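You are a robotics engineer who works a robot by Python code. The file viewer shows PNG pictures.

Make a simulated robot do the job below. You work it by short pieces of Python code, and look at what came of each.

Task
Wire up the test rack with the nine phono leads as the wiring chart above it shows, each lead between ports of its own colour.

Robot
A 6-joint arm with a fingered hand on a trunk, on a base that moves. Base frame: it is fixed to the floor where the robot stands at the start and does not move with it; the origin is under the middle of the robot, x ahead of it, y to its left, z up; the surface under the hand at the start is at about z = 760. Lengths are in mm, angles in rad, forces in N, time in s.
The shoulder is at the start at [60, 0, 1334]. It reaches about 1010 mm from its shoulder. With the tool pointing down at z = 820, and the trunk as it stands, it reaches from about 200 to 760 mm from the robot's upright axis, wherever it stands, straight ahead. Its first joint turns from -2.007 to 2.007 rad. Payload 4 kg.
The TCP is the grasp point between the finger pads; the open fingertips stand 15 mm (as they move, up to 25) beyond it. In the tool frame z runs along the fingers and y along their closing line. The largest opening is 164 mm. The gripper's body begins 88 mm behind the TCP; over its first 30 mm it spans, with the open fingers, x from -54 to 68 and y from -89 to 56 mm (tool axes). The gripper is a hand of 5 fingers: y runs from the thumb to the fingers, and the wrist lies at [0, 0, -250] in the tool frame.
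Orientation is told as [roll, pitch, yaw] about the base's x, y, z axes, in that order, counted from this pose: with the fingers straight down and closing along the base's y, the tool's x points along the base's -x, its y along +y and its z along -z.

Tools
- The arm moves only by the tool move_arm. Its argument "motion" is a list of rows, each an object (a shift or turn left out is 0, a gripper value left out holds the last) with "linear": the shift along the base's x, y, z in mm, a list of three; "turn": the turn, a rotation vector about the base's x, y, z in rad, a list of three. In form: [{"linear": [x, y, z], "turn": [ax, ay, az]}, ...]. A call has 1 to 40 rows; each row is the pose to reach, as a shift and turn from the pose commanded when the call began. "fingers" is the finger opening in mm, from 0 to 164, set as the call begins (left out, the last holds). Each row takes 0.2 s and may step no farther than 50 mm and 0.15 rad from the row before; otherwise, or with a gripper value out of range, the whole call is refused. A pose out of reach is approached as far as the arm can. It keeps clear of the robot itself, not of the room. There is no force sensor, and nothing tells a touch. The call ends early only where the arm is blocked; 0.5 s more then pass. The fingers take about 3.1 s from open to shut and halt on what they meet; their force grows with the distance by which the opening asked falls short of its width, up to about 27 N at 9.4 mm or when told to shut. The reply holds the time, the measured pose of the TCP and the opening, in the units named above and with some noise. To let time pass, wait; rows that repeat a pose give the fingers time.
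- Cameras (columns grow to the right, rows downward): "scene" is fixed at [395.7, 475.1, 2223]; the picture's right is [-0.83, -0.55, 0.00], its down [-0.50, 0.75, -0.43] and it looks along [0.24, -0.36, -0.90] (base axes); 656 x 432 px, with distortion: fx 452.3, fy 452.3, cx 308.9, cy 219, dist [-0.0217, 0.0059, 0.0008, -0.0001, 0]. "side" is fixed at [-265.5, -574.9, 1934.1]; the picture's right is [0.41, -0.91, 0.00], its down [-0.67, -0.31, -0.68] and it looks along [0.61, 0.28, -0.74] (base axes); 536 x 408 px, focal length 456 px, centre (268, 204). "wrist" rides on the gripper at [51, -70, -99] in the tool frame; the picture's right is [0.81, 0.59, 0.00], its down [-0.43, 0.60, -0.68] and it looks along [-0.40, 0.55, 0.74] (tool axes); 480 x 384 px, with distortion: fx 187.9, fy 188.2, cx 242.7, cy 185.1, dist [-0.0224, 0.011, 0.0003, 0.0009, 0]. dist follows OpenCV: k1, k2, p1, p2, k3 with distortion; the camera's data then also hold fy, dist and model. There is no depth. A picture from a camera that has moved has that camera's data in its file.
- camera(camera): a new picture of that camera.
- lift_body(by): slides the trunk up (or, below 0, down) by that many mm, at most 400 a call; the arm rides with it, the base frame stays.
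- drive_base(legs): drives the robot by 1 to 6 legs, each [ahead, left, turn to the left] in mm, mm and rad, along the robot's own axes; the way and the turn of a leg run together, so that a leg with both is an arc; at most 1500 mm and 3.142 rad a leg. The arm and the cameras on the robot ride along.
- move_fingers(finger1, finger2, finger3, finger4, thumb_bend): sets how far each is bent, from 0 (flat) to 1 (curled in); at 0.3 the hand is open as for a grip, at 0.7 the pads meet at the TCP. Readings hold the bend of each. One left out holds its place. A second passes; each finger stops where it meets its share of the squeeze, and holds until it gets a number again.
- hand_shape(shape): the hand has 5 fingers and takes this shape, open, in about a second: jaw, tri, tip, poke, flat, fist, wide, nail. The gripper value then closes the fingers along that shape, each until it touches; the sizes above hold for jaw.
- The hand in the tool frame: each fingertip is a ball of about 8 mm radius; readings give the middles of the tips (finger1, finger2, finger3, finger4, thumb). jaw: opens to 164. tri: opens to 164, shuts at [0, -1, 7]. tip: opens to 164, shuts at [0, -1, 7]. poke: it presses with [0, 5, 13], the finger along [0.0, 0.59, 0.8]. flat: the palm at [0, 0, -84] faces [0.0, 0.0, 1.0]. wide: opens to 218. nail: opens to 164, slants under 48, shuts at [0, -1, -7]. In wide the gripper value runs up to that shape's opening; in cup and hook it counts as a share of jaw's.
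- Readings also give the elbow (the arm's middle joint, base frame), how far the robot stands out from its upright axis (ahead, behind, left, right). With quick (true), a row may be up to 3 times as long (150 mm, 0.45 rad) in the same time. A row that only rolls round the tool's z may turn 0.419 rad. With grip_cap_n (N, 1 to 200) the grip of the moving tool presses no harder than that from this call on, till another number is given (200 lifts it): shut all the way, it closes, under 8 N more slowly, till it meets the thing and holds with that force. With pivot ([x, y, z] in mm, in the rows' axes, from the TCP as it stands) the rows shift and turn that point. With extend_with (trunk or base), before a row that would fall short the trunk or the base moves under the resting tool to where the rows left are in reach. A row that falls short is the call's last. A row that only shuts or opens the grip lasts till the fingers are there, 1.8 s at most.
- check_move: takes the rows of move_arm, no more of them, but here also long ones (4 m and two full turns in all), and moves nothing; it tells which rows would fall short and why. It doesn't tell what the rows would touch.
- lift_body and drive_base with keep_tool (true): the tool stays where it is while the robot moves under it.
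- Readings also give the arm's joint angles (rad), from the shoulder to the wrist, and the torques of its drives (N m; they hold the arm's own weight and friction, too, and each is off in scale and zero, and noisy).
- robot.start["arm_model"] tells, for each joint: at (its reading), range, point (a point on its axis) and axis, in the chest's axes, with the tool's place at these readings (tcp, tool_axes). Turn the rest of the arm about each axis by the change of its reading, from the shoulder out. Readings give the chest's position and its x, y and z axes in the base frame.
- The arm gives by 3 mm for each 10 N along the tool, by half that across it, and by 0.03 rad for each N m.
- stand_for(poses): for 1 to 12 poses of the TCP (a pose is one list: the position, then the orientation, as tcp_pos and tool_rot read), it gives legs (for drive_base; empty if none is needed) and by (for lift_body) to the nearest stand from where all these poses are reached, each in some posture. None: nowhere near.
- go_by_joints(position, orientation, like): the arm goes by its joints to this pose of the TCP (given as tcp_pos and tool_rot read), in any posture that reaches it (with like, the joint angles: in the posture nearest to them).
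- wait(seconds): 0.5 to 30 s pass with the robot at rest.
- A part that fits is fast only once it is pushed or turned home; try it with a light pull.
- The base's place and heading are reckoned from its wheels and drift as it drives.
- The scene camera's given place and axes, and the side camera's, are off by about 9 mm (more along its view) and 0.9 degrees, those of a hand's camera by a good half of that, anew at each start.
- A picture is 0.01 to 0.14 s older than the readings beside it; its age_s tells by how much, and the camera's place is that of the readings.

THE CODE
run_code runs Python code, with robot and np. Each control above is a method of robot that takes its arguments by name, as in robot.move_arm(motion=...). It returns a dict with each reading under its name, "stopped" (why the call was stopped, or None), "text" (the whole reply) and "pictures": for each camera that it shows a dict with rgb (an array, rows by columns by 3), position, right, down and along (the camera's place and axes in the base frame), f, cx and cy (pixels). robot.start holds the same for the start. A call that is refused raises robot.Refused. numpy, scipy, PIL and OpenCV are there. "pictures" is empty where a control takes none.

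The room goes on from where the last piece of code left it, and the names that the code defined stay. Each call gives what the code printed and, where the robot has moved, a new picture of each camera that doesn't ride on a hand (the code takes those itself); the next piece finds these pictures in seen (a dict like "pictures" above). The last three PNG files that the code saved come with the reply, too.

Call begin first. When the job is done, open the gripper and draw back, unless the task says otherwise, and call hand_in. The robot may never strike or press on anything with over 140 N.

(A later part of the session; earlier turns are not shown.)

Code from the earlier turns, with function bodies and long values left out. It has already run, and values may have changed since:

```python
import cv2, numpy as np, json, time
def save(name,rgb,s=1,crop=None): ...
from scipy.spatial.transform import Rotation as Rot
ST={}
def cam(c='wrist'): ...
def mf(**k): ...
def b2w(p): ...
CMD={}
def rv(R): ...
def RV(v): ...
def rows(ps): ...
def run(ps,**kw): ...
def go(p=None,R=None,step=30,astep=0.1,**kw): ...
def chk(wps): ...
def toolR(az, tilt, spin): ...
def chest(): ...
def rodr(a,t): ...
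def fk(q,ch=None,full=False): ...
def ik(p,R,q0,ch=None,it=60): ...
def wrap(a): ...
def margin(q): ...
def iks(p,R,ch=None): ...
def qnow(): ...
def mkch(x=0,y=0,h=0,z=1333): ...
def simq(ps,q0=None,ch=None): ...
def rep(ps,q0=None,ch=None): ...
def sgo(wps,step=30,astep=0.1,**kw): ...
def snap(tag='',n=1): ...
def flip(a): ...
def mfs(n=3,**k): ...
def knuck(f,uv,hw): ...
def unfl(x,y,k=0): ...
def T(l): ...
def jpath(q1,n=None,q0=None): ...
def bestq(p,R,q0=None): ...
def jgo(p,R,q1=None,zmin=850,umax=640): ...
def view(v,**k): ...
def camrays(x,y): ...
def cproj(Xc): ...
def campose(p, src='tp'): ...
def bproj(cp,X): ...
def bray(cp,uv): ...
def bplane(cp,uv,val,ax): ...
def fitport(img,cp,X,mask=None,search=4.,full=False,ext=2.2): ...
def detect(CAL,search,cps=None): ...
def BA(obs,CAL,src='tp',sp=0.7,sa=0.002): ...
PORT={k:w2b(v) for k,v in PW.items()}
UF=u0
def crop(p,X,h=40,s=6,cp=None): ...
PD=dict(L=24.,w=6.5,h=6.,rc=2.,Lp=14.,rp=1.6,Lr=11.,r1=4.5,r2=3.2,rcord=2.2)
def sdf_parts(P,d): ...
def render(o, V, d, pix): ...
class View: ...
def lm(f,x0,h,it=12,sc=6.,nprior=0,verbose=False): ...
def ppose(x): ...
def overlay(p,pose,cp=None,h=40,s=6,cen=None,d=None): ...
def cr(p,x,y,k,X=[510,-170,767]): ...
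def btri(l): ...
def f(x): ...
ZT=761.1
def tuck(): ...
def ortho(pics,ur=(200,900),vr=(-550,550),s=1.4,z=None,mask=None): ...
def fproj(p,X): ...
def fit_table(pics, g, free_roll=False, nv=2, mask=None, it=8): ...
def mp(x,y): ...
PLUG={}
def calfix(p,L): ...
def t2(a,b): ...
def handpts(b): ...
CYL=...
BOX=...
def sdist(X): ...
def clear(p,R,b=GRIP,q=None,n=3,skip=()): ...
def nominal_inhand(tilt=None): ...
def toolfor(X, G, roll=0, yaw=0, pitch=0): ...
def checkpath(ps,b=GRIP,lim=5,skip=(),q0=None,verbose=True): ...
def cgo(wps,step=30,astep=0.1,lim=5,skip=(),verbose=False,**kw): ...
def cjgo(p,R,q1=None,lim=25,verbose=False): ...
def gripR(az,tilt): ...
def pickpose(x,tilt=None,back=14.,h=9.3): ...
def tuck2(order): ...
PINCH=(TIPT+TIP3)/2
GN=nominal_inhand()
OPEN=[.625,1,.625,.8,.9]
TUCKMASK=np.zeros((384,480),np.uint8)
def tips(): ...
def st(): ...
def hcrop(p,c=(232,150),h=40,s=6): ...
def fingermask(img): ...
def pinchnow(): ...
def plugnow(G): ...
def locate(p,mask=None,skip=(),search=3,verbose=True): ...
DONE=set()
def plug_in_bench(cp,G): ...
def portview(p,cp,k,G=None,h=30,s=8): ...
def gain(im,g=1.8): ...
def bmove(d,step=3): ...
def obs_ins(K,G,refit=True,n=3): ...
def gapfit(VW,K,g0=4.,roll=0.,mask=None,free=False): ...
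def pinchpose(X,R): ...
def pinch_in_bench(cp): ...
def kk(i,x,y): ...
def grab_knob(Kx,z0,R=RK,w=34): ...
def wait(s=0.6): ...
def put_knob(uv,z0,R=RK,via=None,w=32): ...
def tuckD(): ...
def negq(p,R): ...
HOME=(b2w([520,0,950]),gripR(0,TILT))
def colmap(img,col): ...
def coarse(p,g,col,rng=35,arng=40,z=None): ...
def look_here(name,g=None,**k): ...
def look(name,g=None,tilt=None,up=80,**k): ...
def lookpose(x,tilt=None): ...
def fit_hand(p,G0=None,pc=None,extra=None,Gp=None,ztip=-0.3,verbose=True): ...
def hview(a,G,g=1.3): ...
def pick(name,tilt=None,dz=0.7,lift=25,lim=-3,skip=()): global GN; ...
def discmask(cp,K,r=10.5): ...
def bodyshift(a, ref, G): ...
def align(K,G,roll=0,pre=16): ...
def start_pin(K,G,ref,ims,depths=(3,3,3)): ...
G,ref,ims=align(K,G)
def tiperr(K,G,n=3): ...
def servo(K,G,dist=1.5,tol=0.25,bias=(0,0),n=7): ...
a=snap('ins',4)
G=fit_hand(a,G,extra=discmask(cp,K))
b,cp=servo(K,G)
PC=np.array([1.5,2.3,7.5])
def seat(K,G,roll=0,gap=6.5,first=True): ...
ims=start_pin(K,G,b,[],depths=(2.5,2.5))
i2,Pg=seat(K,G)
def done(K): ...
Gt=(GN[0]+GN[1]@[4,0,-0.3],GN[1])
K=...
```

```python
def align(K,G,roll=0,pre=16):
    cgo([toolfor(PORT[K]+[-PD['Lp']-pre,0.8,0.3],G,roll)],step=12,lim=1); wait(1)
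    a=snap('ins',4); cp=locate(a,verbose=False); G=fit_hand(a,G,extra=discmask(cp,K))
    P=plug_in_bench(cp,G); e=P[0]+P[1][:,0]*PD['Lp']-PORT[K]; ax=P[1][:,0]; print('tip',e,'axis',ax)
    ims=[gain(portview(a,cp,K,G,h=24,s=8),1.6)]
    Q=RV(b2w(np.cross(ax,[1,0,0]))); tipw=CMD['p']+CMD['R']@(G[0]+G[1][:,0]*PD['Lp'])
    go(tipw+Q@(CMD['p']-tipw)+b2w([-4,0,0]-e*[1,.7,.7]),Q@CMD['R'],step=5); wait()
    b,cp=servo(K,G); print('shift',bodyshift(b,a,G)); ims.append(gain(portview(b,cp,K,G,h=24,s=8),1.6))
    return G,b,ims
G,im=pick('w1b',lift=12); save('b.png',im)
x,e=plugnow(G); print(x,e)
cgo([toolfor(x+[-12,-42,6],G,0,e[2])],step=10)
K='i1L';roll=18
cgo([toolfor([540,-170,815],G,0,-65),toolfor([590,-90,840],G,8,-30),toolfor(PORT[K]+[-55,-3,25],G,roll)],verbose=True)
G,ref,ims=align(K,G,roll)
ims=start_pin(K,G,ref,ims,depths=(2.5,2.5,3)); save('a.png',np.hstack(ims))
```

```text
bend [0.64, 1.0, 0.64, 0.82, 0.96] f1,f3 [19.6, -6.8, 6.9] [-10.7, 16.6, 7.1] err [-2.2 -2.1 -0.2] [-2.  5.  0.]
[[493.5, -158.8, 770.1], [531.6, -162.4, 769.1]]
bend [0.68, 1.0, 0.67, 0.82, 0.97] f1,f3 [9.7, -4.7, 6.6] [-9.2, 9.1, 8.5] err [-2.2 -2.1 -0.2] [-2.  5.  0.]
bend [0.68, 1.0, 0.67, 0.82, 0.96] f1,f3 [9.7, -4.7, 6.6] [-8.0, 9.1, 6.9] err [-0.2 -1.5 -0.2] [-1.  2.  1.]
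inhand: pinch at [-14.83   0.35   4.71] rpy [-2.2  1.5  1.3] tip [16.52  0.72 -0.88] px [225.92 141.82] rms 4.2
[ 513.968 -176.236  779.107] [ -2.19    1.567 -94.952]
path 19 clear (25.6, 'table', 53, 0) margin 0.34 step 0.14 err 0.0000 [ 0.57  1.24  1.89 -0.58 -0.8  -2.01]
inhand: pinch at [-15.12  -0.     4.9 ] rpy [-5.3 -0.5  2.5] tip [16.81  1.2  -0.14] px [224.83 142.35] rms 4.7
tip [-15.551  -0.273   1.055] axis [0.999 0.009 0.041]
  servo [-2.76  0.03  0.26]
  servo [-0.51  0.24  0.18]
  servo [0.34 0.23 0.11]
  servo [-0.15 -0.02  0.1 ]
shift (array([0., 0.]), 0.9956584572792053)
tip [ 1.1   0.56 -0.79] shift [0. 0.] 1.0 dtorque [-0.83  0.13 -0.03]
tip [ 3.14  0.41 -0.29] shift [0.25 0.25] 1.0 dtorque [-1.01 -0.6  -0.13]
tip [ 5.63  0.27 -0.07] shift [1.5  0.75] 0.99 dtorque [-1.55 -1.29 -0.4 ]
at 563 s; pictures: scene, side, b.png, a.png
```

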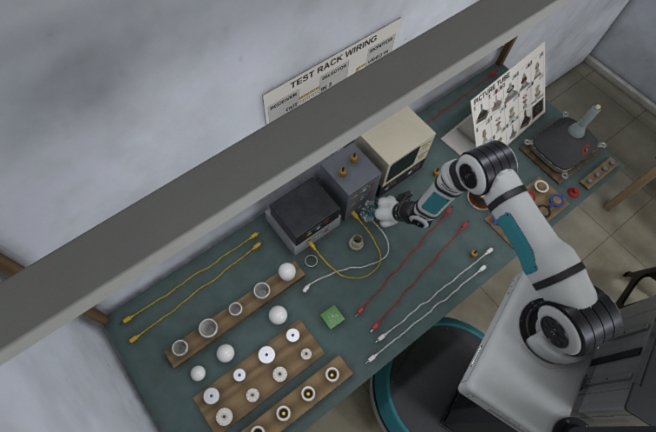

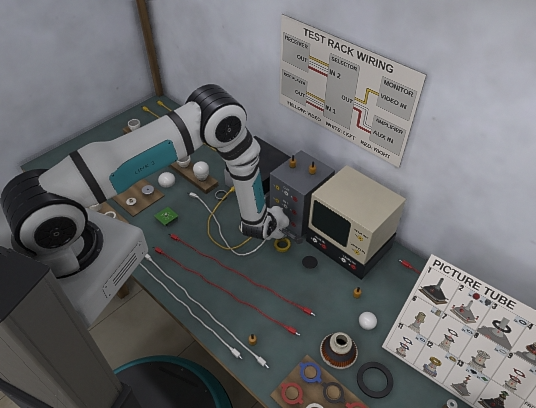

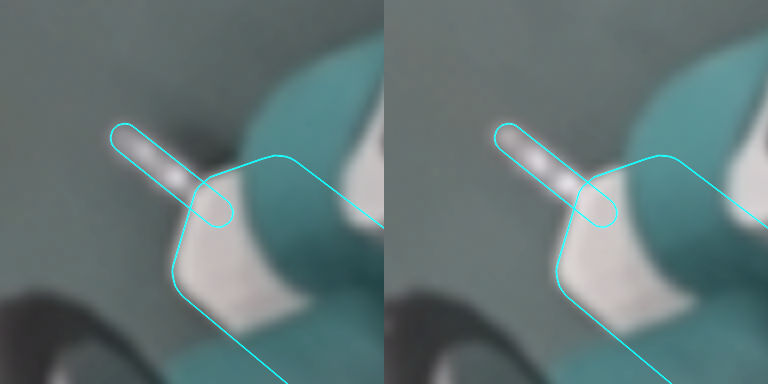

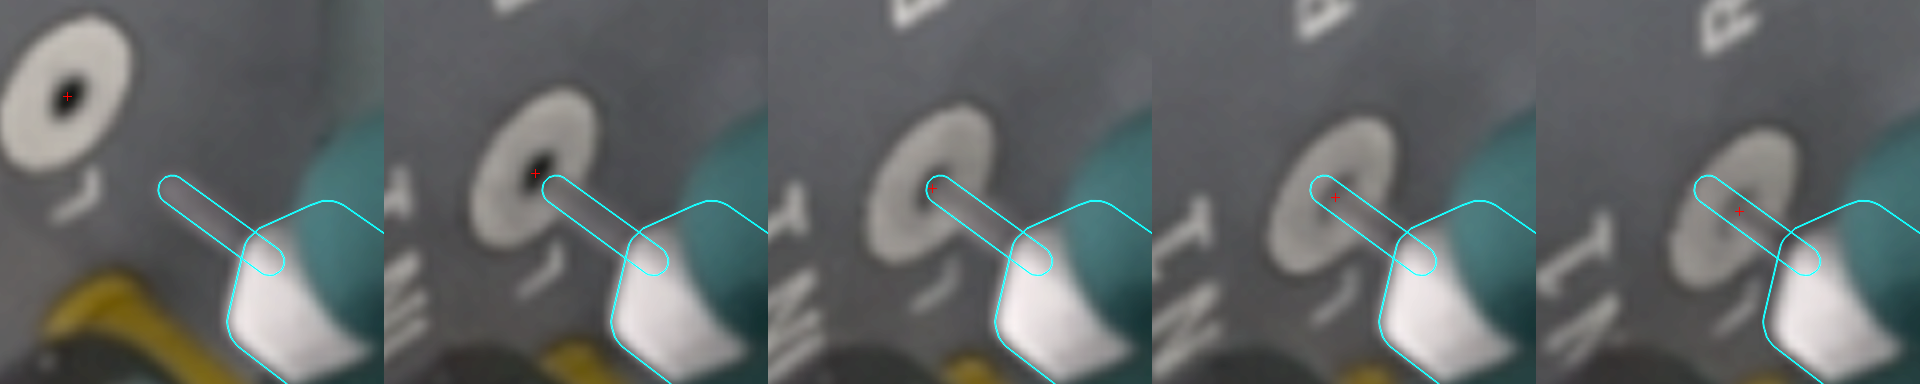

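```python
ims=start_pin(K,G,ref,[],depths=(2.5,2.5))
i2,Pg=seat(K,G,roll); save('a.png',np.hstack(i2)); done(K)
cgo([(CMD['p']+b2w([-30,0,70]),None)])
cjgo(*HOME,negq(*HOME))
save('b.png',look('w1a',np.array([562,318,1.47])),1.3)
for t in (42,36,30): print(t,clear(*pickpose(PLUG['w1a'],t),OPEN))
```

```text
tip [8.24 0.54 0.13] shift [1.75 0.75] 0.99 dtorque [-0.33 -0.26  0.11]
tip [9.71 0.41 0.1 ] shift [2.   1.25] 0.98 dtorque [-0.83 -1.34 -0.14]
behind [-38.4  -0.7   1.3]
bend [0.68, 1.0, 0.69, 0.82, 0.98] f1,f3 [9.3, -3.5, 7.6] [-5.3, 6.8, 8.0] err [-1.1 -0.1 -0. ] [ 2. -3.  1.]
  push [-37.1  -0.4   0.6] tips [-37.8   0.1  -0.9] dT [-0.8 -2.  -0.4]
  push [-34.5  -0.5   0.5] tips [-35.4  -0.1  -0.7] dT [-2.2 -3.2 -0.6]
no ports
  push [-30.4   0.4   0. ] tips [-29.2  -0.8   2.6] dT [-4.1 -5.5 -1.2]
  push [-29.4   0.5  -0.3] tips [-27.8  -1.1   3.3] dT [-3.6 -4.  -1.1]
gap -0.22 roll 26.4 pitch -2.4 yaw -0.3 rms 3.5
coarse [564.894 322.86    1.819] 425
w1a [567.399 317.939   1.902] 109.0 was [562.   318.     1.47] 3.3
42 [(-11.4, 'board', 11), (-2.3, 'ballcup', 10), (-0.2, 'table', 17)]
36 [(-9.4, 'board', 11), (-3.5, 'ballcup', 9), (0.0, 'table', 17)]
30 [(-7.6, 'board', 11), (-5.0, 'ballcup', 9), (0.2, 'table', 17)]
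at 589 s; pictures: scene, side, a.png, b.png
```

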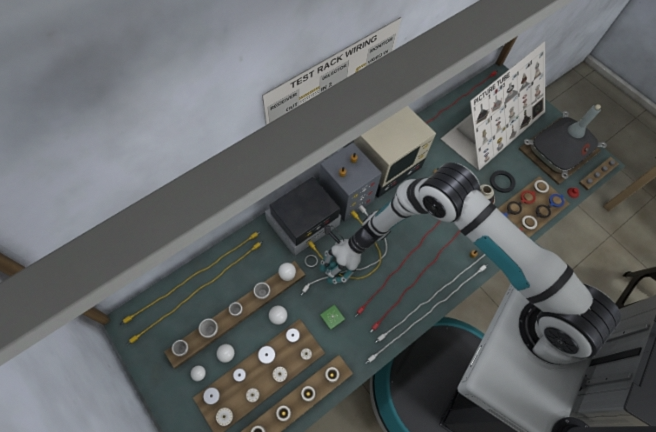

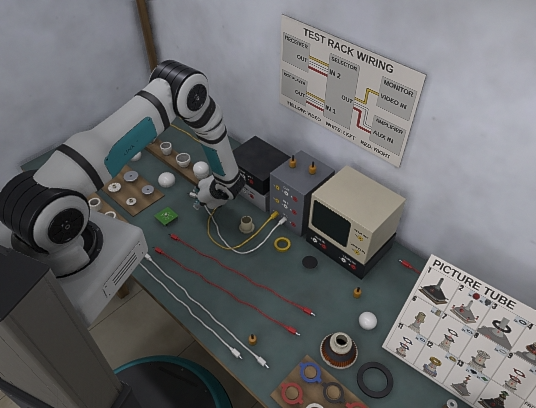

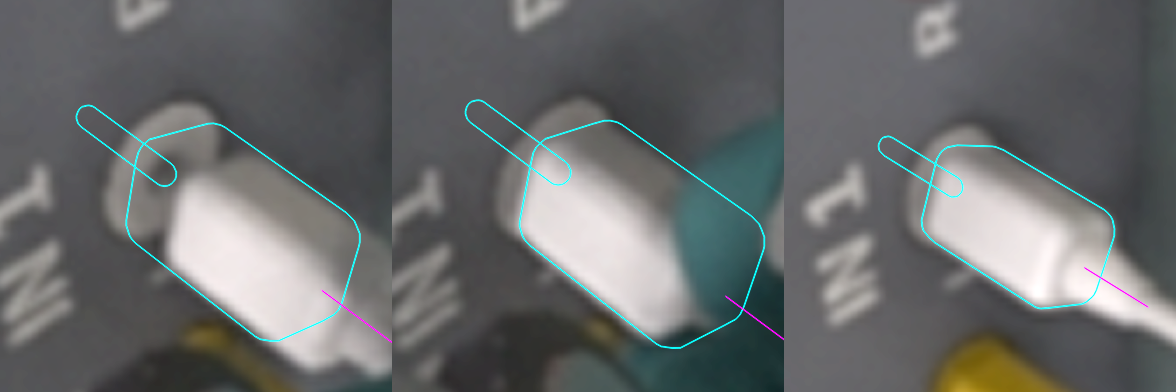

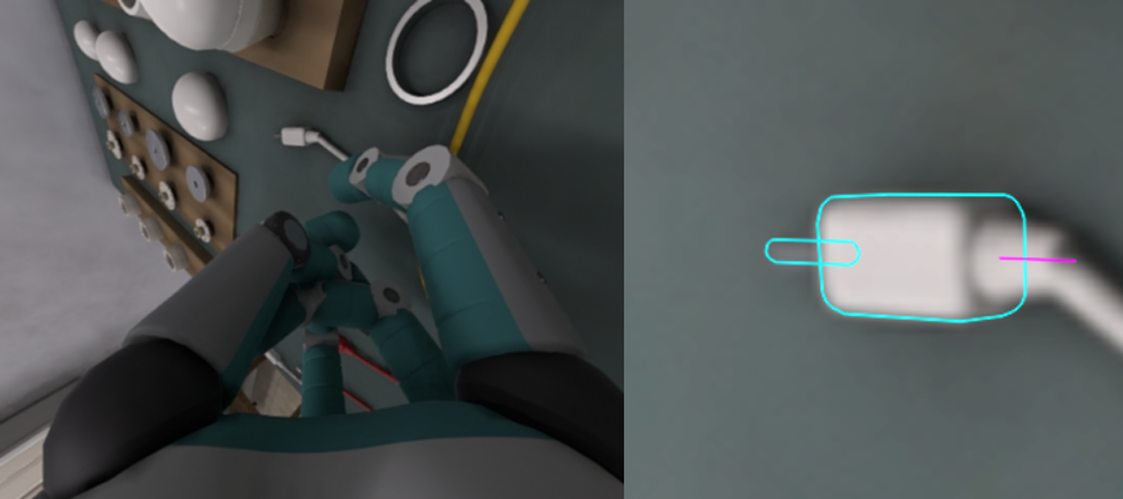

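```python
x=PLUG['w1a']; e=np.array([np.cos(x[2]),np.sin(x[2])]); c=x[:2]-19*e; print(c)
def pinchat(uv,az,tilt,h=9.8):
    R=gripR(az,tilt); return b2w(np.r_[uv,ZT+h])-R@PINCH,R
for az in (60,70,80,90):
    for t in (30,42):
        p,R=pinchat(c,az,t); print(az,t,clear(p,R,[.645,1,.645,.8,.9],n=4))
```

```text
[573.575 299.971]
60 30 [(1.4, 'table', 17), (8.1, 'board', 15), (16.1, 'gring', 10), (17.3, 'ballcup', 77)]
60 42 [(1.2, 'table', 17), (8.9, 'board', 15), (13.1, 'gring', 9), (20.7, 'cdV', 5)]
70 30 [(1.4, 'table', 17), (3.4, 'board', 14), (14.0, 'gring', 9), (14.1, 'ballcup', 77)]
70 42 [(1.2, 'table', 17), (4.7, 'board', 14), (9.4, 'gring', 9), (16.4, 'cdV', 4)]
80 30 [(-1.8, 'board', 13), (1.4, 'table', 17), (11.3, 'ballcup', 77), (12.6, 'recv', 118)]
80 42 [(-0.1, 'board', 14), (1.2, 'table', 17), (8.0, 'gring', 9), (15.1, 'cdV', 3)]
90 30 [(-6.8, 'board', 13), (1.4, 'table', 17), (7.2, 'recv', 118), (9.1, 'ballcup', 77)]
90 42 [(-5.8, 'board', 13), (1.2, 'table', 17), (6.7, 'recv', 118), (8.4, 'gring', 8)]
at 589 s; pictures: none, as the robot has not moved
```

```python
p,R=pinchat([572,297],66,38,h=9.6)
mf(finger1=.635,finger3=.635)
cgo([(p+b2w([-8,-10,35]),R),(p+[0,0,20],R)],lim=3,step=15); cgo([(p,R)],lim=0,step=6); wait(); st()
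mf(finger1=.67,finger3=.67); mf(finger1=.70,finger3=.70); st(); a=snap('d',2)
cgo([(p+b2w([-22,-2,2]),R),pinchat([520,292],80,38,h=11)],lim=0,step=6); wait(); b=snap('d',2)
mf(finger1=.63,finger3=.63); cgo([(CMD['p']+[0,0,30],None)],lim=0,step=8)
g=np.array([522,310,1.6]); cgo([lookpose(g)],lim=8); wait()
save('a.png',np.hstack([hcrop(a,h=60,s=3),hcrop(b,h=60,s=3)]))
save('b.png',look_here('w1a',g,arng=60),1.3); print(clear(*pickpose(PLUG['w1a']),OPEN))
```

```text
bend [0.63, 1.0, 0.63, 0.82, 0.97] f1,f3 [21.0, -7.4, 6.0] [-13.2, 18.2, 5.9] err [-0.6 -0.7 -0.9] [3. 2. 2.]
bend [0.69, 1.0, 0.69, 0.82, 0.98] f1,f3 [9.5, -2.8, 8.1] [-4.8, 7.2, 7.4] err [-1.1 -1.2 -0.9] [3. 2. 2.]
coarse [536.173 316.642   0.902] 366
w1a [535.459 315.872   0.827] 47.4 was [522.  310.    1.6] 12.8
[(-0.2, 'table', 17), (3.0, 'pcb', 44), (49.2, 'board', 14)]
at 603 s; pictures: scene, side, a.png, b.png
```

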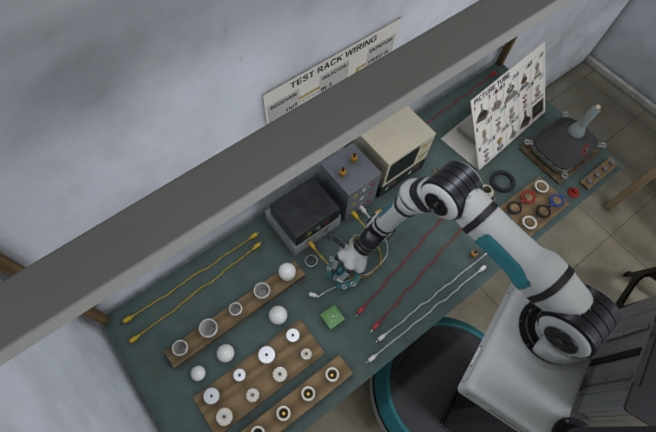

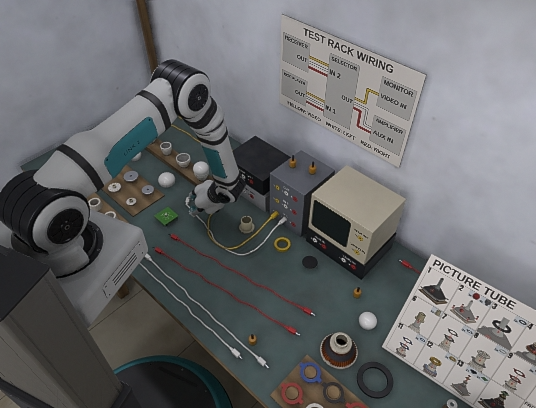

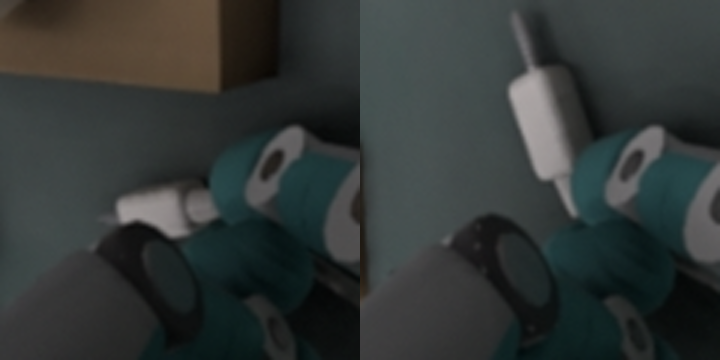

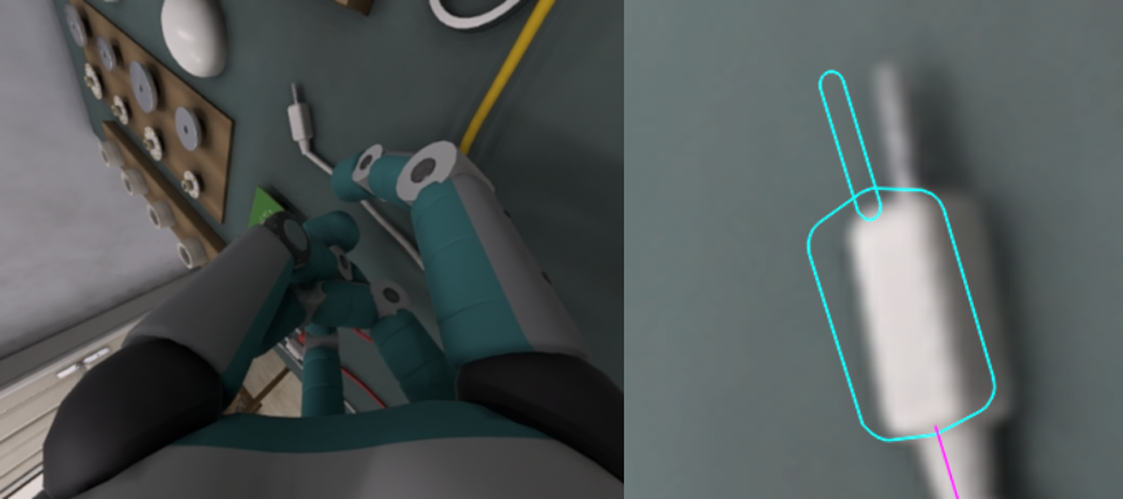

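```python
def look_here(name,g=None,nocoarse=False,**k):
    g=PLUG[name] if g is None else g
    a=snap('look',4); x0,s=(g,0) if nocoarse else coarse(a,g,name[0],**k); res=[]
    l=np.array([-np.sin(x0[2]),np.cos(x0[2]),0]);e=np.array([np.cos(x0[2]),np.sin(x0[2]),0])
    for d in (-1.5*l-3*e,0*l,-4*l-3*e,2*l-3*e):
        try:
            x,rms,im=fit_table([a],x0+d,mask=TUCKMASK*0); res.append((rms,x,im[0]))
            if rms<4.2: break
        except Exception as ex: print('fit failed',ex)
    rms,x,im=min(res,key=lambda r:r[0]); print(name,x,np.degrees(x[2]).round(1),'was',g,round(rms,1),len(res)); PLUG[name]=x
    return np.hstack([a['rgb'],cv2.resize(gain(im,1.3),(384,384))])
g=np.array([535,313,np.radians(42)]); cgo([lookpose(g)],lim=8); wait()
save('b.png',look_here('w1a',g),1.2); print(clear(*pickpose(PLUG['w1a']),OPEN))
```

```text
w1a [535.029 311.907   0.673] 38.6 was [535.    313.      0.733] 5.8 4
[(-0.2, 'table', 17), (3.5, 'pcb', 44), (53.2, 'board', 17)]
at 606 s; pictures: scene, side, b.png
```

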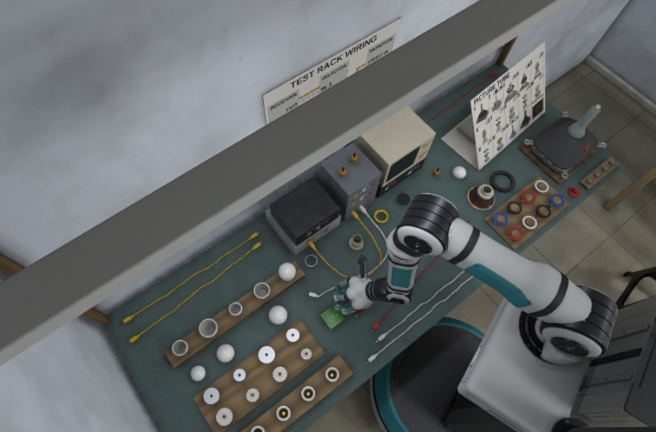

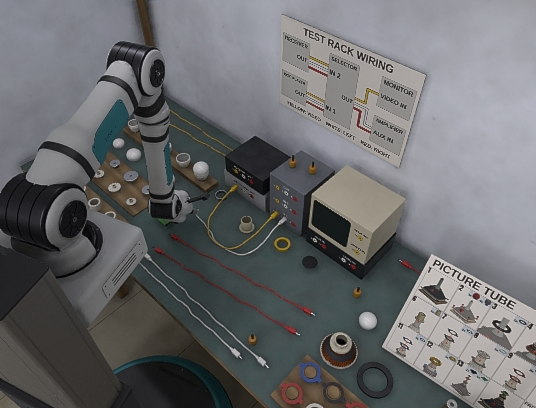

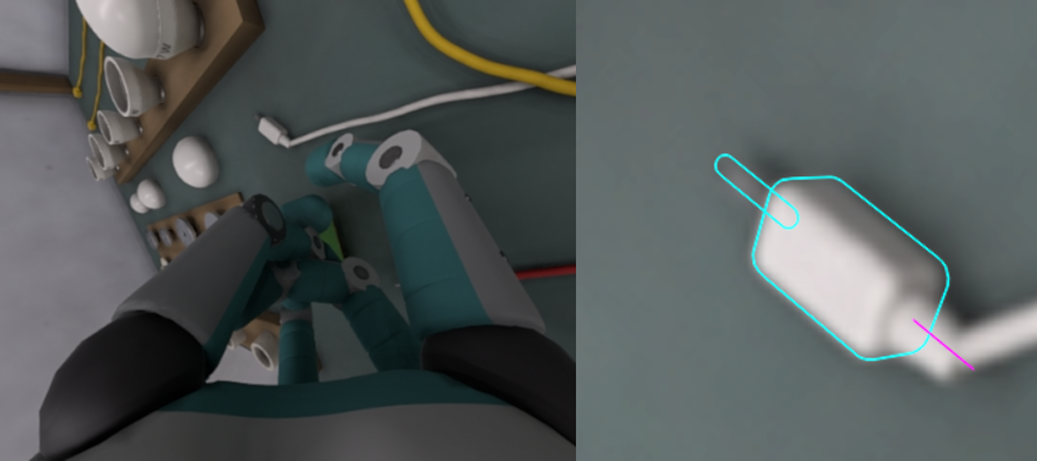

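```python
G,im=pick('w1a'); save('b.png',im)
K='dL';roll=18
cgo([toolfor([545,290,835],G,0,30),toolfor([570,220,850],G,10,10),toolfor(PORT[K]+[-55,0,35],G,roll)],verbose=True)
G,ref,ims=align(K,G,roll)
ims=start_pin(K,G,ref,ims,depths=(2.5,2.5,3)); save('a.png',np.hstack(ims))
```

```text
bend [0.63, 1.0, 0.63, 0.82, 0.97] f1,f3 [21.4, -7.1, 7.5] [-13.1, 17.1, 8.0] err [-1.4 -1.4 -0.3] [ 0. -5.  1.]
[[545.0, 292.5, 769.0], [519.4, 326.0, 769.0]]
bend [0.68, 1.0, 0.68, 0.82, 0.95] f1,f3 [10.7, -4.8, 7.6] [-9.3, 8.7, 7.6] err [-1.3 -1.4 -1. ] [ 0. -5.  1.]
bend [0.68, 1.0, 0.68, 0.82, 0.98] f1,f3 [10.7, -4.8, 7.6] [-9.3, 8.7, 7.6] err [-1.6 -0.2 -2.2] [ 0. -5.  1.]
inhand: pinch at [-15.99   0.4    4.51] rpy [-2.1  0.2  1.6] tip [18.58  0.81 -0.46] px [223.68 140.58] rms 4.2
path 9 clear (39.9, 'sleeve2', 5, 8) margin 0.52 step 0.07 err 0.0000 [ 0.08  1.21  1.9  -0.1  -0.76 -2.  ]
inhand: pinch at [-16.04   0.2    4.31] rpy [-2.1  0.7  0.5] tip [18.6   0.46 -0.5 ] px [223.81 140.16] rms 4.1
tip [-16.481  -0.358  -0.296] axis [ 1.    -0.016 -0.012]
  servo [-2.83 -0.47  0.35]
  servo [-0.   -0.18 -0.7 ]
  servo [ 0.08 -0.17  0.3 ]
  servo [ 0.1  -0.17  0.3 ]
  servo [-0.68  0.31  0.31]
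  servo [ 0.35  0.42 -0.75]
  servo [-0.12 -0.34  0.34]
shift (array([ 0.  , -0.25]), 0.9868147373199463)
tip [1.06 0.23 0.32] shift [0.25 0.  ] 1.0 dtorque [0.12 0.19 0.04]
tip [3.08 0.23 0.36] shift [1.   0.25] 0.99 dtorque [ 0.06 -0.39  0.  ]
tip [5.76 0.63 0.06] shift [1.75 0.75] 0.98 dtorque [-1.34 -1.5  -0.33]
at 631 s; pictures: scene, side, b.png, a.png
```

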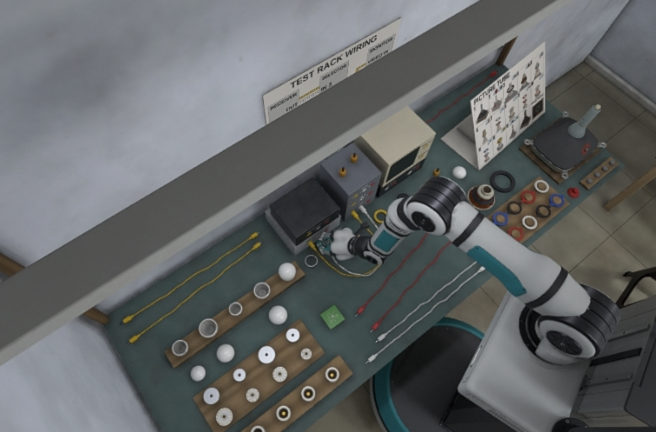

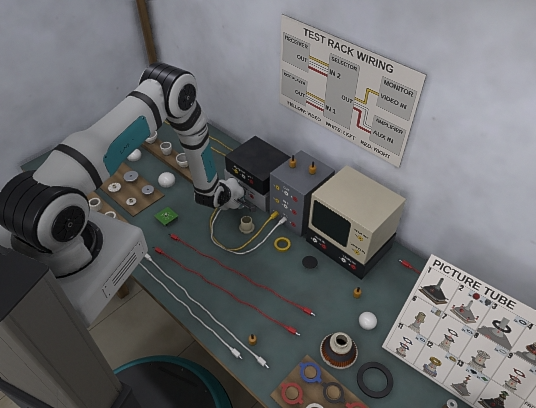

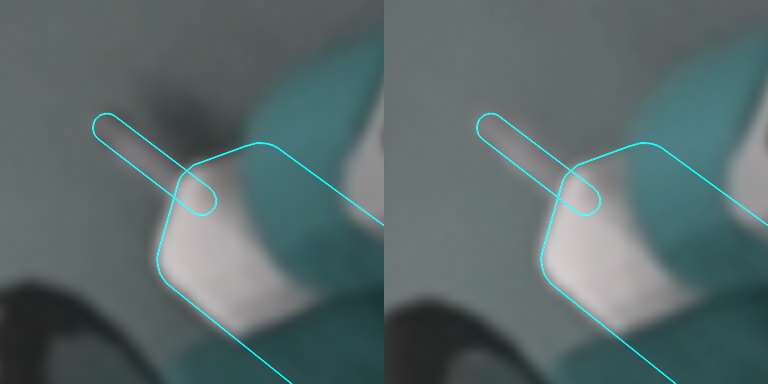

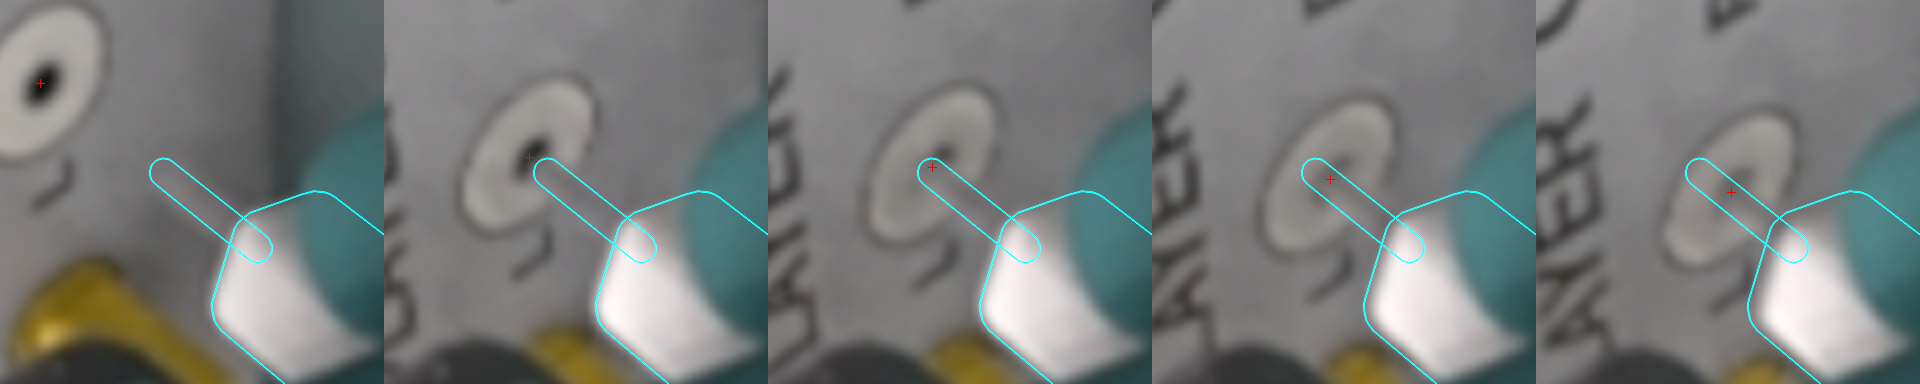

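```python
ims=start_pin(K,G,ref,[],depths=(2.5,2.5))
i2,Pg=seat(K,G,roll); save('a.png',np.hstack(i2)); done(K)
cgo([(CMD['p']+b2w([-20,0,70]),None)])
cjgo(*HOME,negq(*HOME))
S_=(CYL['sleeve'],CYL['sleeve2'])
for su,sv in ((592,80),(565,80),(560,70),(570,60),(592,58),(585,55)):
    CYL['sleeve']=(su,sv,25,768);CYL['sleeve2']=(su,sv,19,804)
    print(su,sv,[[min(c[0] for c in clear(*toolfor(PORT['dR']+[d,0,0],Gt,r),[.64,1,.64,.8,.9],n=20) if 'sleeve' in c[1]) for d in (-4,-24,-30)] for r in (8,12,16)])
CYL['sleeve'],CYL['sleeve2']=S_
print([clear(*toolfor(PORT['dR']+[-6,0,0],Gt,r),[.64,1,.64,.8,.9],n=2,skip=('sleeve','sleeve2','recv','disc pl')) for r in (0,4,8,12,16)])
save('b.png',ortho([cam('side')],ur=(220,720),vr=(-350,400),s=1.2))
```

```text
tip [ 8.67  0.57 -0.55] shift [2.   1.25] 0.98 dtorque [-0.03 -0.34 -0.01]
tip [10.79  0.77 -0.77] shift [2.5  1.25] 0.98 dtorque [-0.81 -0.91 -0.16]
behind [-39.3  -1.    1.8]
bend [0.69, 1.0, 0.69, 0.82, 0.95] f1,f3 [9.2, -3.6, 7.8] [-5.0, 6.2, 8.3] err [-1.5 -2.1 -0.6] [ 2. -4. -0.]
  push [-36.5  -0.1   1.8] tips [-36.3  -2.1   2.8] dT [ 0.4 -0.7 -0.1]
  push [-34.6  -1.2   1.3] tips [-35.5  -0.7   1.6] dT [-2.2 -4.  -0.8]
  push [-32.6  -1.9   0.8] tips [-32.9   1.3   2.7] dT [-3.5 -4.9 -1.3]
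  push [-30.6  -1.9   0.6] tips [-29.2   0.4   3. ] dT [-4.  -6.1 -1.4]
  push [-28.1  -0.5  -0.1] tips [-28.4   0.6   0.2] dT [-2.9 -4.1 -1.1]
gap -1.08 roll 43.5 pitch -4.2 yaw -1.5 rms 3.9
592 80 [[7.1, 0.1, -1.1], [3.8, -3.2, -4.5], [0.9, -6.2, -8.0]]
565 80 [[27.2, 11.6, 7.6], [24.7, 8.9, 4.4], [22.2, 6.8, 1.6]]
560 70 [[33.5, 18.2, 13.8], [30.9, 15.8, 11.0], [27.8, 12.8, 8.8]]
570 60 [[30.0, 16.1, 12.8], [27.0, 13.2, 9.6], [24.3, 10.9, 6.9]]
592 58 [[16.1, 8.6, 8.0], [13.2, 4.8, 4.1], [10.8, 1.4, 0.5]]
585 55 [[22.2, 12.3, 10.8], [19.6, 8.9, 7.2], [16.8, 6.0, 4.1]]
[[(-2.3, 'cdL', 50), (-0.2, 'pdL', 51)], [(-0.3, 'cdL', 50), (0.3, 'pdL', 51)], [(0.9, 'pdL', 52), (1.7, 'cdL', 50)], [(1.7, 'pdL', 52), (3.6, 'cdL', 51)], [(2.7, 'pdL', 52), (5.3, 'cdL', 51)]]
at 654 s; pictures: scene, side, a.png, b.png
```

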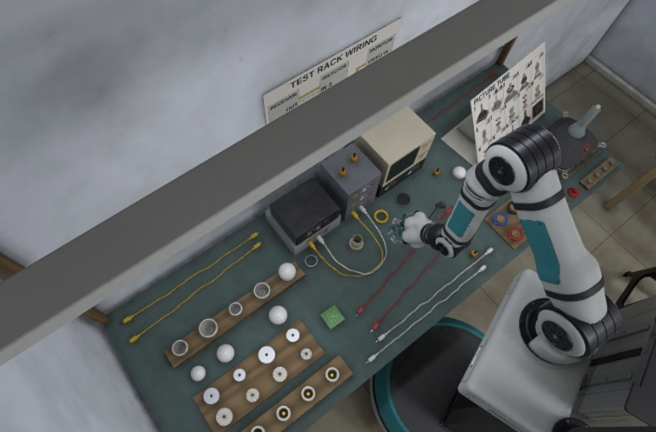

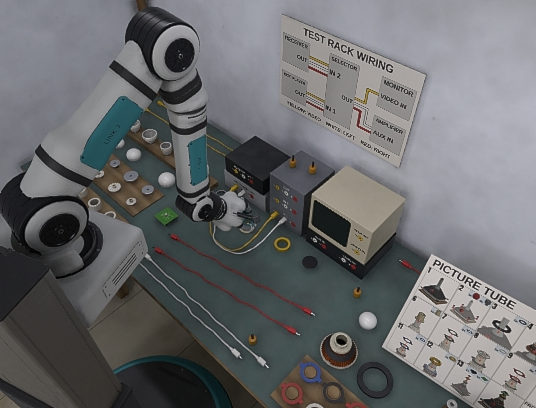

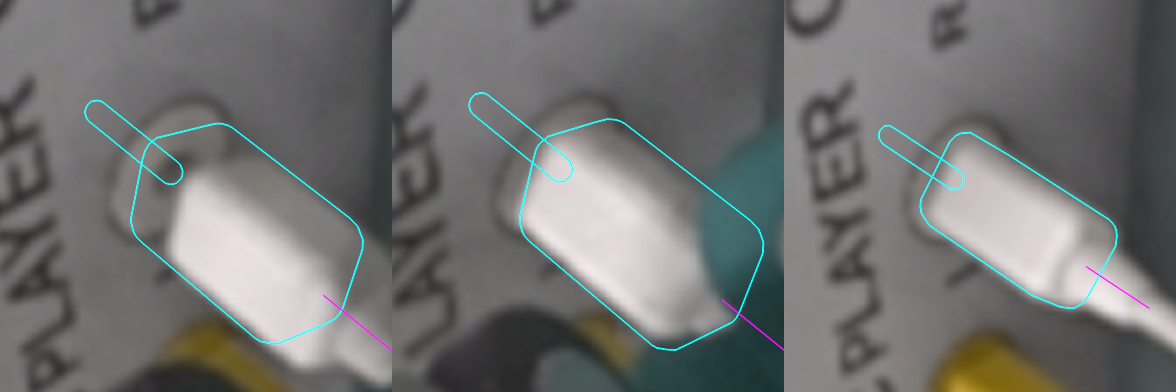

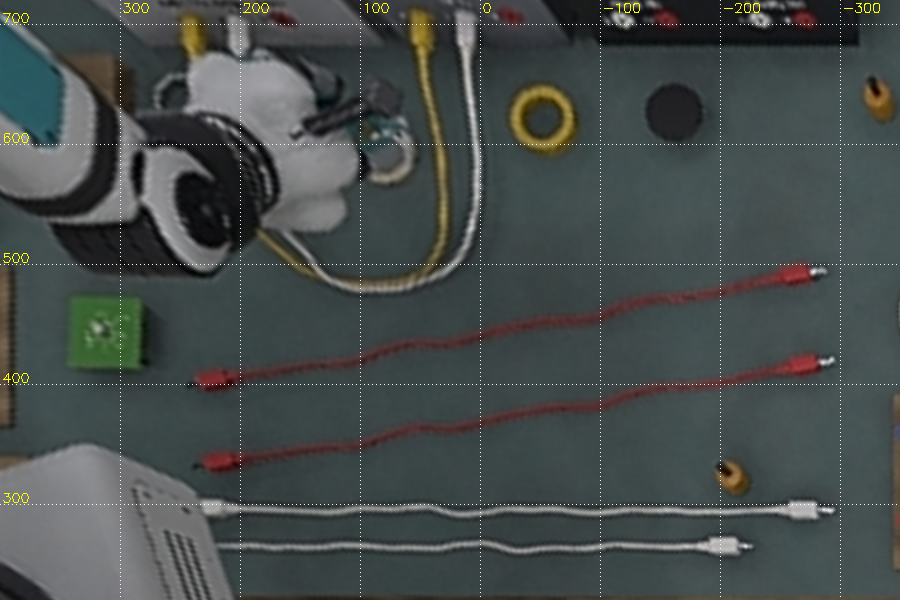

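```python
def start_pin(K,G,ref,ims,depths=(3,3,3),allims=False):
    t0=np.array(ST['joint torques']); out=[]
    for i,d in enumerate(depths):
        bmove([d,0,0],step=1.5); wait(); e,b,cp=tiperr(K,G); sh=bodyshift(b,ref,G); dep=e[0]-np.linalg.norm(sh[0])
        out.append('tip %s sh %s dep %.1f dT %.1f'%(e.round(1),sh[0],dep,(np.array(ST['joint torques'])-t0)[3]))
        if allims or i==len(depths)-1: ims.append(gain(portview(b,cp,K,G,h=24,s=8),1.6))
        if np.linalg.norm(sh[0])>2.9 and dep<2:
            ims.append(gain(portview(b,cp,K,G,h=24,s=8),1.6)); break
    print(' | '.join(out)); return ims,dep
def servo(K,G,dist=1.5,tol=0.4,bias=(0,0),n=7):
    for i in range(n):
        e,b,cp=tiperr(K,G); e=e-[-dist,*bias]
        if np.hypot(e[1],e[2])<tol+0.03*i and abs(e[0])<0.8: break
        if i<n-1: bmove(-e*[.9,.55,.55]); wait()
    print('servo',i,e.round(2)); return b,cp
def seat(K,G,roll=0,gap=6.5,first=True):
    if first: bmove([-2.5,0,0]); mf(finger1=.64,finger3=.64)
    up=np.array([0,-np.sin(np.radians(roll)),np.cos(np.radians(roll))]); tgt=PORT[K]+[-(gap+24.4+7.5),0,0]+1.3*up
    Rr=Rot.from_euler('x',roll,degrees=True).as_matrix()
    def pc(): 
        a=snap('push',2); cp=locate(a,skip=(K,),search=0,verbose=False); return plug_in_bench(cp,(PC,np.eye(3)))[0],a,cp
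    x,a,cp=pc(); bmove(tgt-x,step=5); wait(); x,a,cp=pc(); out=['behind %s'%(x-PORT[K]).round(1)]
    ims=[gain(overlay(a,(PORT[K],Rr),cp,h=24,s=8),1.4)]
    if np.linalg.norm((tgt-x)[1:])>0.8: bmove((tgt-x)*[0,.7,.7])
    mf(finger1=.70,finger3=.70); t0=np.array(ST['joint torques']); p0=CMD['p'].copy()
    for i,d in enumerate([4,4,3,2,2,2,2]):
        bmove([d,0,0],step=1.5); wait(); x,a,cp=pc(); xf=pinch_in_bench(cp)-PORT[K]; dt=np.array(ST['joint torques'])-t0
        out.append('%s dT %.1f'%(xf.round(1),dt[3]))
        if i>=3 and xf[0]>-28.5: break
    print(' | '.join(out))
    go(CMD['p']+(p0-CMD['p'])*0.55,None,step=3); mf(finger1=.64,finger3=.64)
    go(p0+b2w([-4,0,0]+16*up),None,step=6); go(p0+b2w([-35,0,0]+34*up),None,step=10); wait()
    a=snap('after',4); cp=locate(a,skip=(K,),verbose=False); Pg=gapfit([(a,cp)],K,1,roll); ims.append(gain(overlay(a,Pg,cp,h=24,s=8),1.4))
    return ims,Pg
def insert(K,G,roll=0,pre=16,lim=1):
    cgo([toolfor(PORT[K]+[-PD['Lp']-pre,0.8,22],G,roll)],step=15,lim=lim)
    cgo([toolfor(PORT[K]+[-PD['Lp']-pre,0.8,0.3],G,roll)],step=8,lim=lim); wait(1)
    a=snap('ins',4); cp=locate(a,verbose=False); G=fit_hand(a,G,extra=discmask(cp,K))
    P=plug_in_bench(cp,G); e=P[0]+P[1][:,0]*PD['Lp']-PORT[K]; ax=P[1][:,0]
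    ims=[gain(portview(a,cp,K,G,h=24,s=8),1.6)]
    if np.abs(ax[1:]).max()>0.15 or np.abs(e[1:]).max()>5: save('a.png',ims[0]); raise RuntimeError('plug moved in the pinch %s %s'%(e,ax))
    Q=RV(b2w(np.cross(ax,[1,0,0]))); tipw=CMD['p']+CMD['R']@(G[0]+G[1][:,0]*PD['Lp'])
    go(tipw+Q@(CMD['p']-tipw)+b2w([-4,0,0]-e*[1,.7,.7]),Q@CMD['R'],step=5); wait()
    b,cp=servo(K,G); ims,dep=start_pin(K,G,a,ims,depths=(2.5,2.5,3))
    if dep<2.5:
        bmove([-10,0,0]); save('a.png',np.hstack(ims)); ST['G']=G; raise RuntimeError('missed')
    ims,dep=start_pin(K,G,a,ims,depths=(2.5,2.5))
    i2,Pg=seat(K,G,roll); save('a.png',np.hstack(ims[:2]+i2)); 
    if Pg[0][0]-UF>-1.5: done(K)
    else: raise RuntimeError('not home')
def retreat():
    cgo([(CMD['p']+b2w([-20,0,70]),None)],lim=0); cjgo(*HOME,negq(*HOME))
save('b.png',look('r1b'),1.2); print(clear(*pickpose(PLUG['r1b']),OPEN))
```

```text
r1b [ 490.242 -264.4     -1.389] -79.6 was [ 491.755 -266.548   -1.392] 3.3 1
[(-0.2, 'table', 17), (68.0, 'disc', 41), (77.5, 'coil', 17)]
at 659 s; pictures: scene, side, b.png
```

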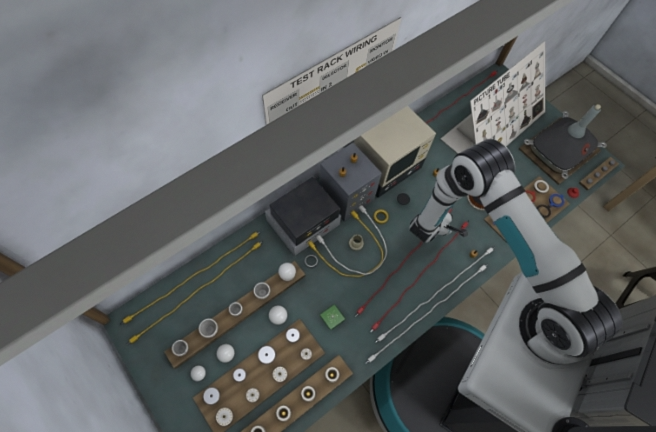

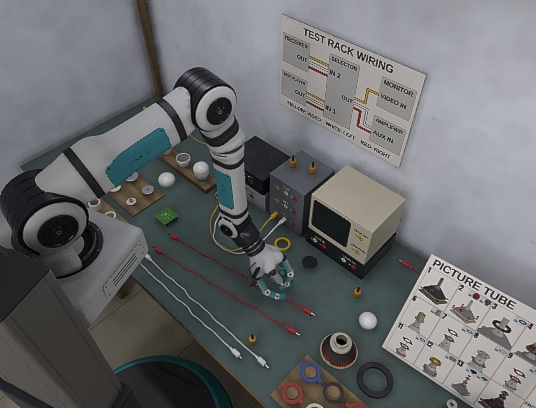

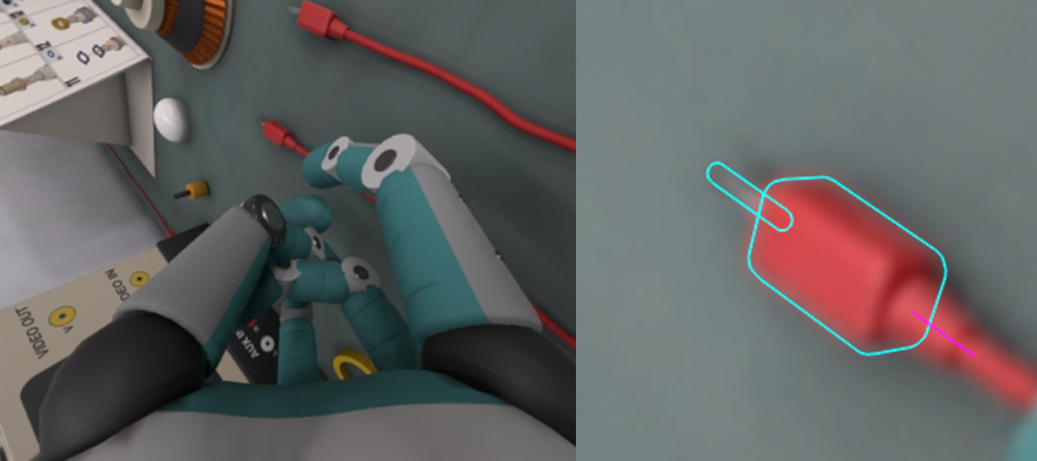

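```python
def pick(name,tilt=None,dz=0.7,lift=25,lim=-3,skip=()):
    global GN
    GN=nominal_inhand(tilt)
    x=PLUG[name]; p,R=pickpose(x,tilt); p=p+b2w([0.5,0.7,0])
    if abs(ST['bend'][0]-.63)>.005: mf(finger1=.63,finger3=.63)
    cgo([(p+[0,0,22],R)],step=20,lim=4,skip=skip); cgo([(p+[0,0,dz],R)],step=7,lim=lim,skip=skip); wait(); print('tips down',tips().round(1).tolist())
    for b in (.66,.68,.73): mf(finger1=b,finger3=b)
    cgo([(p+[0,0,lift],R)],step=8,lim=lim,skip=skip); wait(); st(); b=snap('h',3)
    G=fit_hand(b); im=hview(b,G); save('c.png',im)
    F=np.array(ST['fingertips']); sep=np.linalg.norm(F[0]-F[2]); a=np.degrees(rv(GN[1].T@G[1])); t=(G[0]-GN[0])@GN[1]
    if not(21.5<sep<28) or np.abs(a[1:]).max()>7 or abs(t[0]-3)>4 or np.abs(t[1:]).max()>3: raise RuntimeError('odd grip %.1f %s %s'%(sep,a,t))
    return G,im
G,im=pick('r1b')
cgo([toolfor([510,-235,835],G,0,-65),toolfor([560,-130,855],G,8,-30),toolfor(PORT['i1R']+[-55,-3,35],G,18)])
insert('i1R',G,18); retreat()
save('b.png',look('r1a'),1.2); print(clear(*pickpose(PLUG['r1a']),OPEN))
```

```text
tips down [[469.5, -265.5, 769.2], [510.6, -258.5, 768.5]]
bend [0.68, 1.0, 0.68, 0.82, 0.97] f1,f3 [10.8, -4.6, 7.8] [-7.6, 8.5, 6.3] err [-0.9 -1.2 -2.9] [-2.  3. -1.]
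inhand: pinch at [-14.24  -0.14   4.41] rpy [3.  0.3 3.4] tip [15.99  1.91 -0.3 ] px [225.47 143.67] rms 3.5
inhand: pinch at [-15.04  -0.32   4.39] rpy [ 1.5 -0.   4.9] tip [16.75  2.77 -0.12] px [224.36 144.12] rms 3.5
no ports
no ports
servo 1 [-0.32 -0.22  0.16]
no ports
no ports
no ports
tip [-0.1  0.3  0.2] sh [ 0.   -0.25] dep -0.3 dT -0.4 | tip [ 3.2  0.8 -0.2] sh [1.   0.25] dep 2.1 dT -0.1 | tip [5.4 0.8 0.3] sh [1.75 0.5 ] dep 3.6 dT -1.2
no ports
no ports
tip [7.7 0.2 0. ] sh [2.5 1. ] dep 5.0 dT -1.0 | tip [10.4  0.4  0. ] sh [2.5 1. ] dep 7.7 dT -1.0
no ports
no ports
no ports
behind [-38.   -0.    1.8] | [-36.2  -1.8   2.7] dT -0.6 | [-32.5   0.3   2.7] dT -4.6 | [-26.8  -0.9   3.4] dT -3.3 | [-26.2  -1.5   3.4] dT -4.9
gap 0.26 roll 18.5 pitch -0.7 yaw -0.5 rms 3.2
r1a [396.577 253.081   1.691] 96.9 was [402.601 219.675   1.749] 2.5 1
[(-0.2, 'table', 17), (13.9, 'pcb', 17), (110.0, 'board3', 59)]
at 709 s; pictures: scene, side, c.png, a.png, b.png
```

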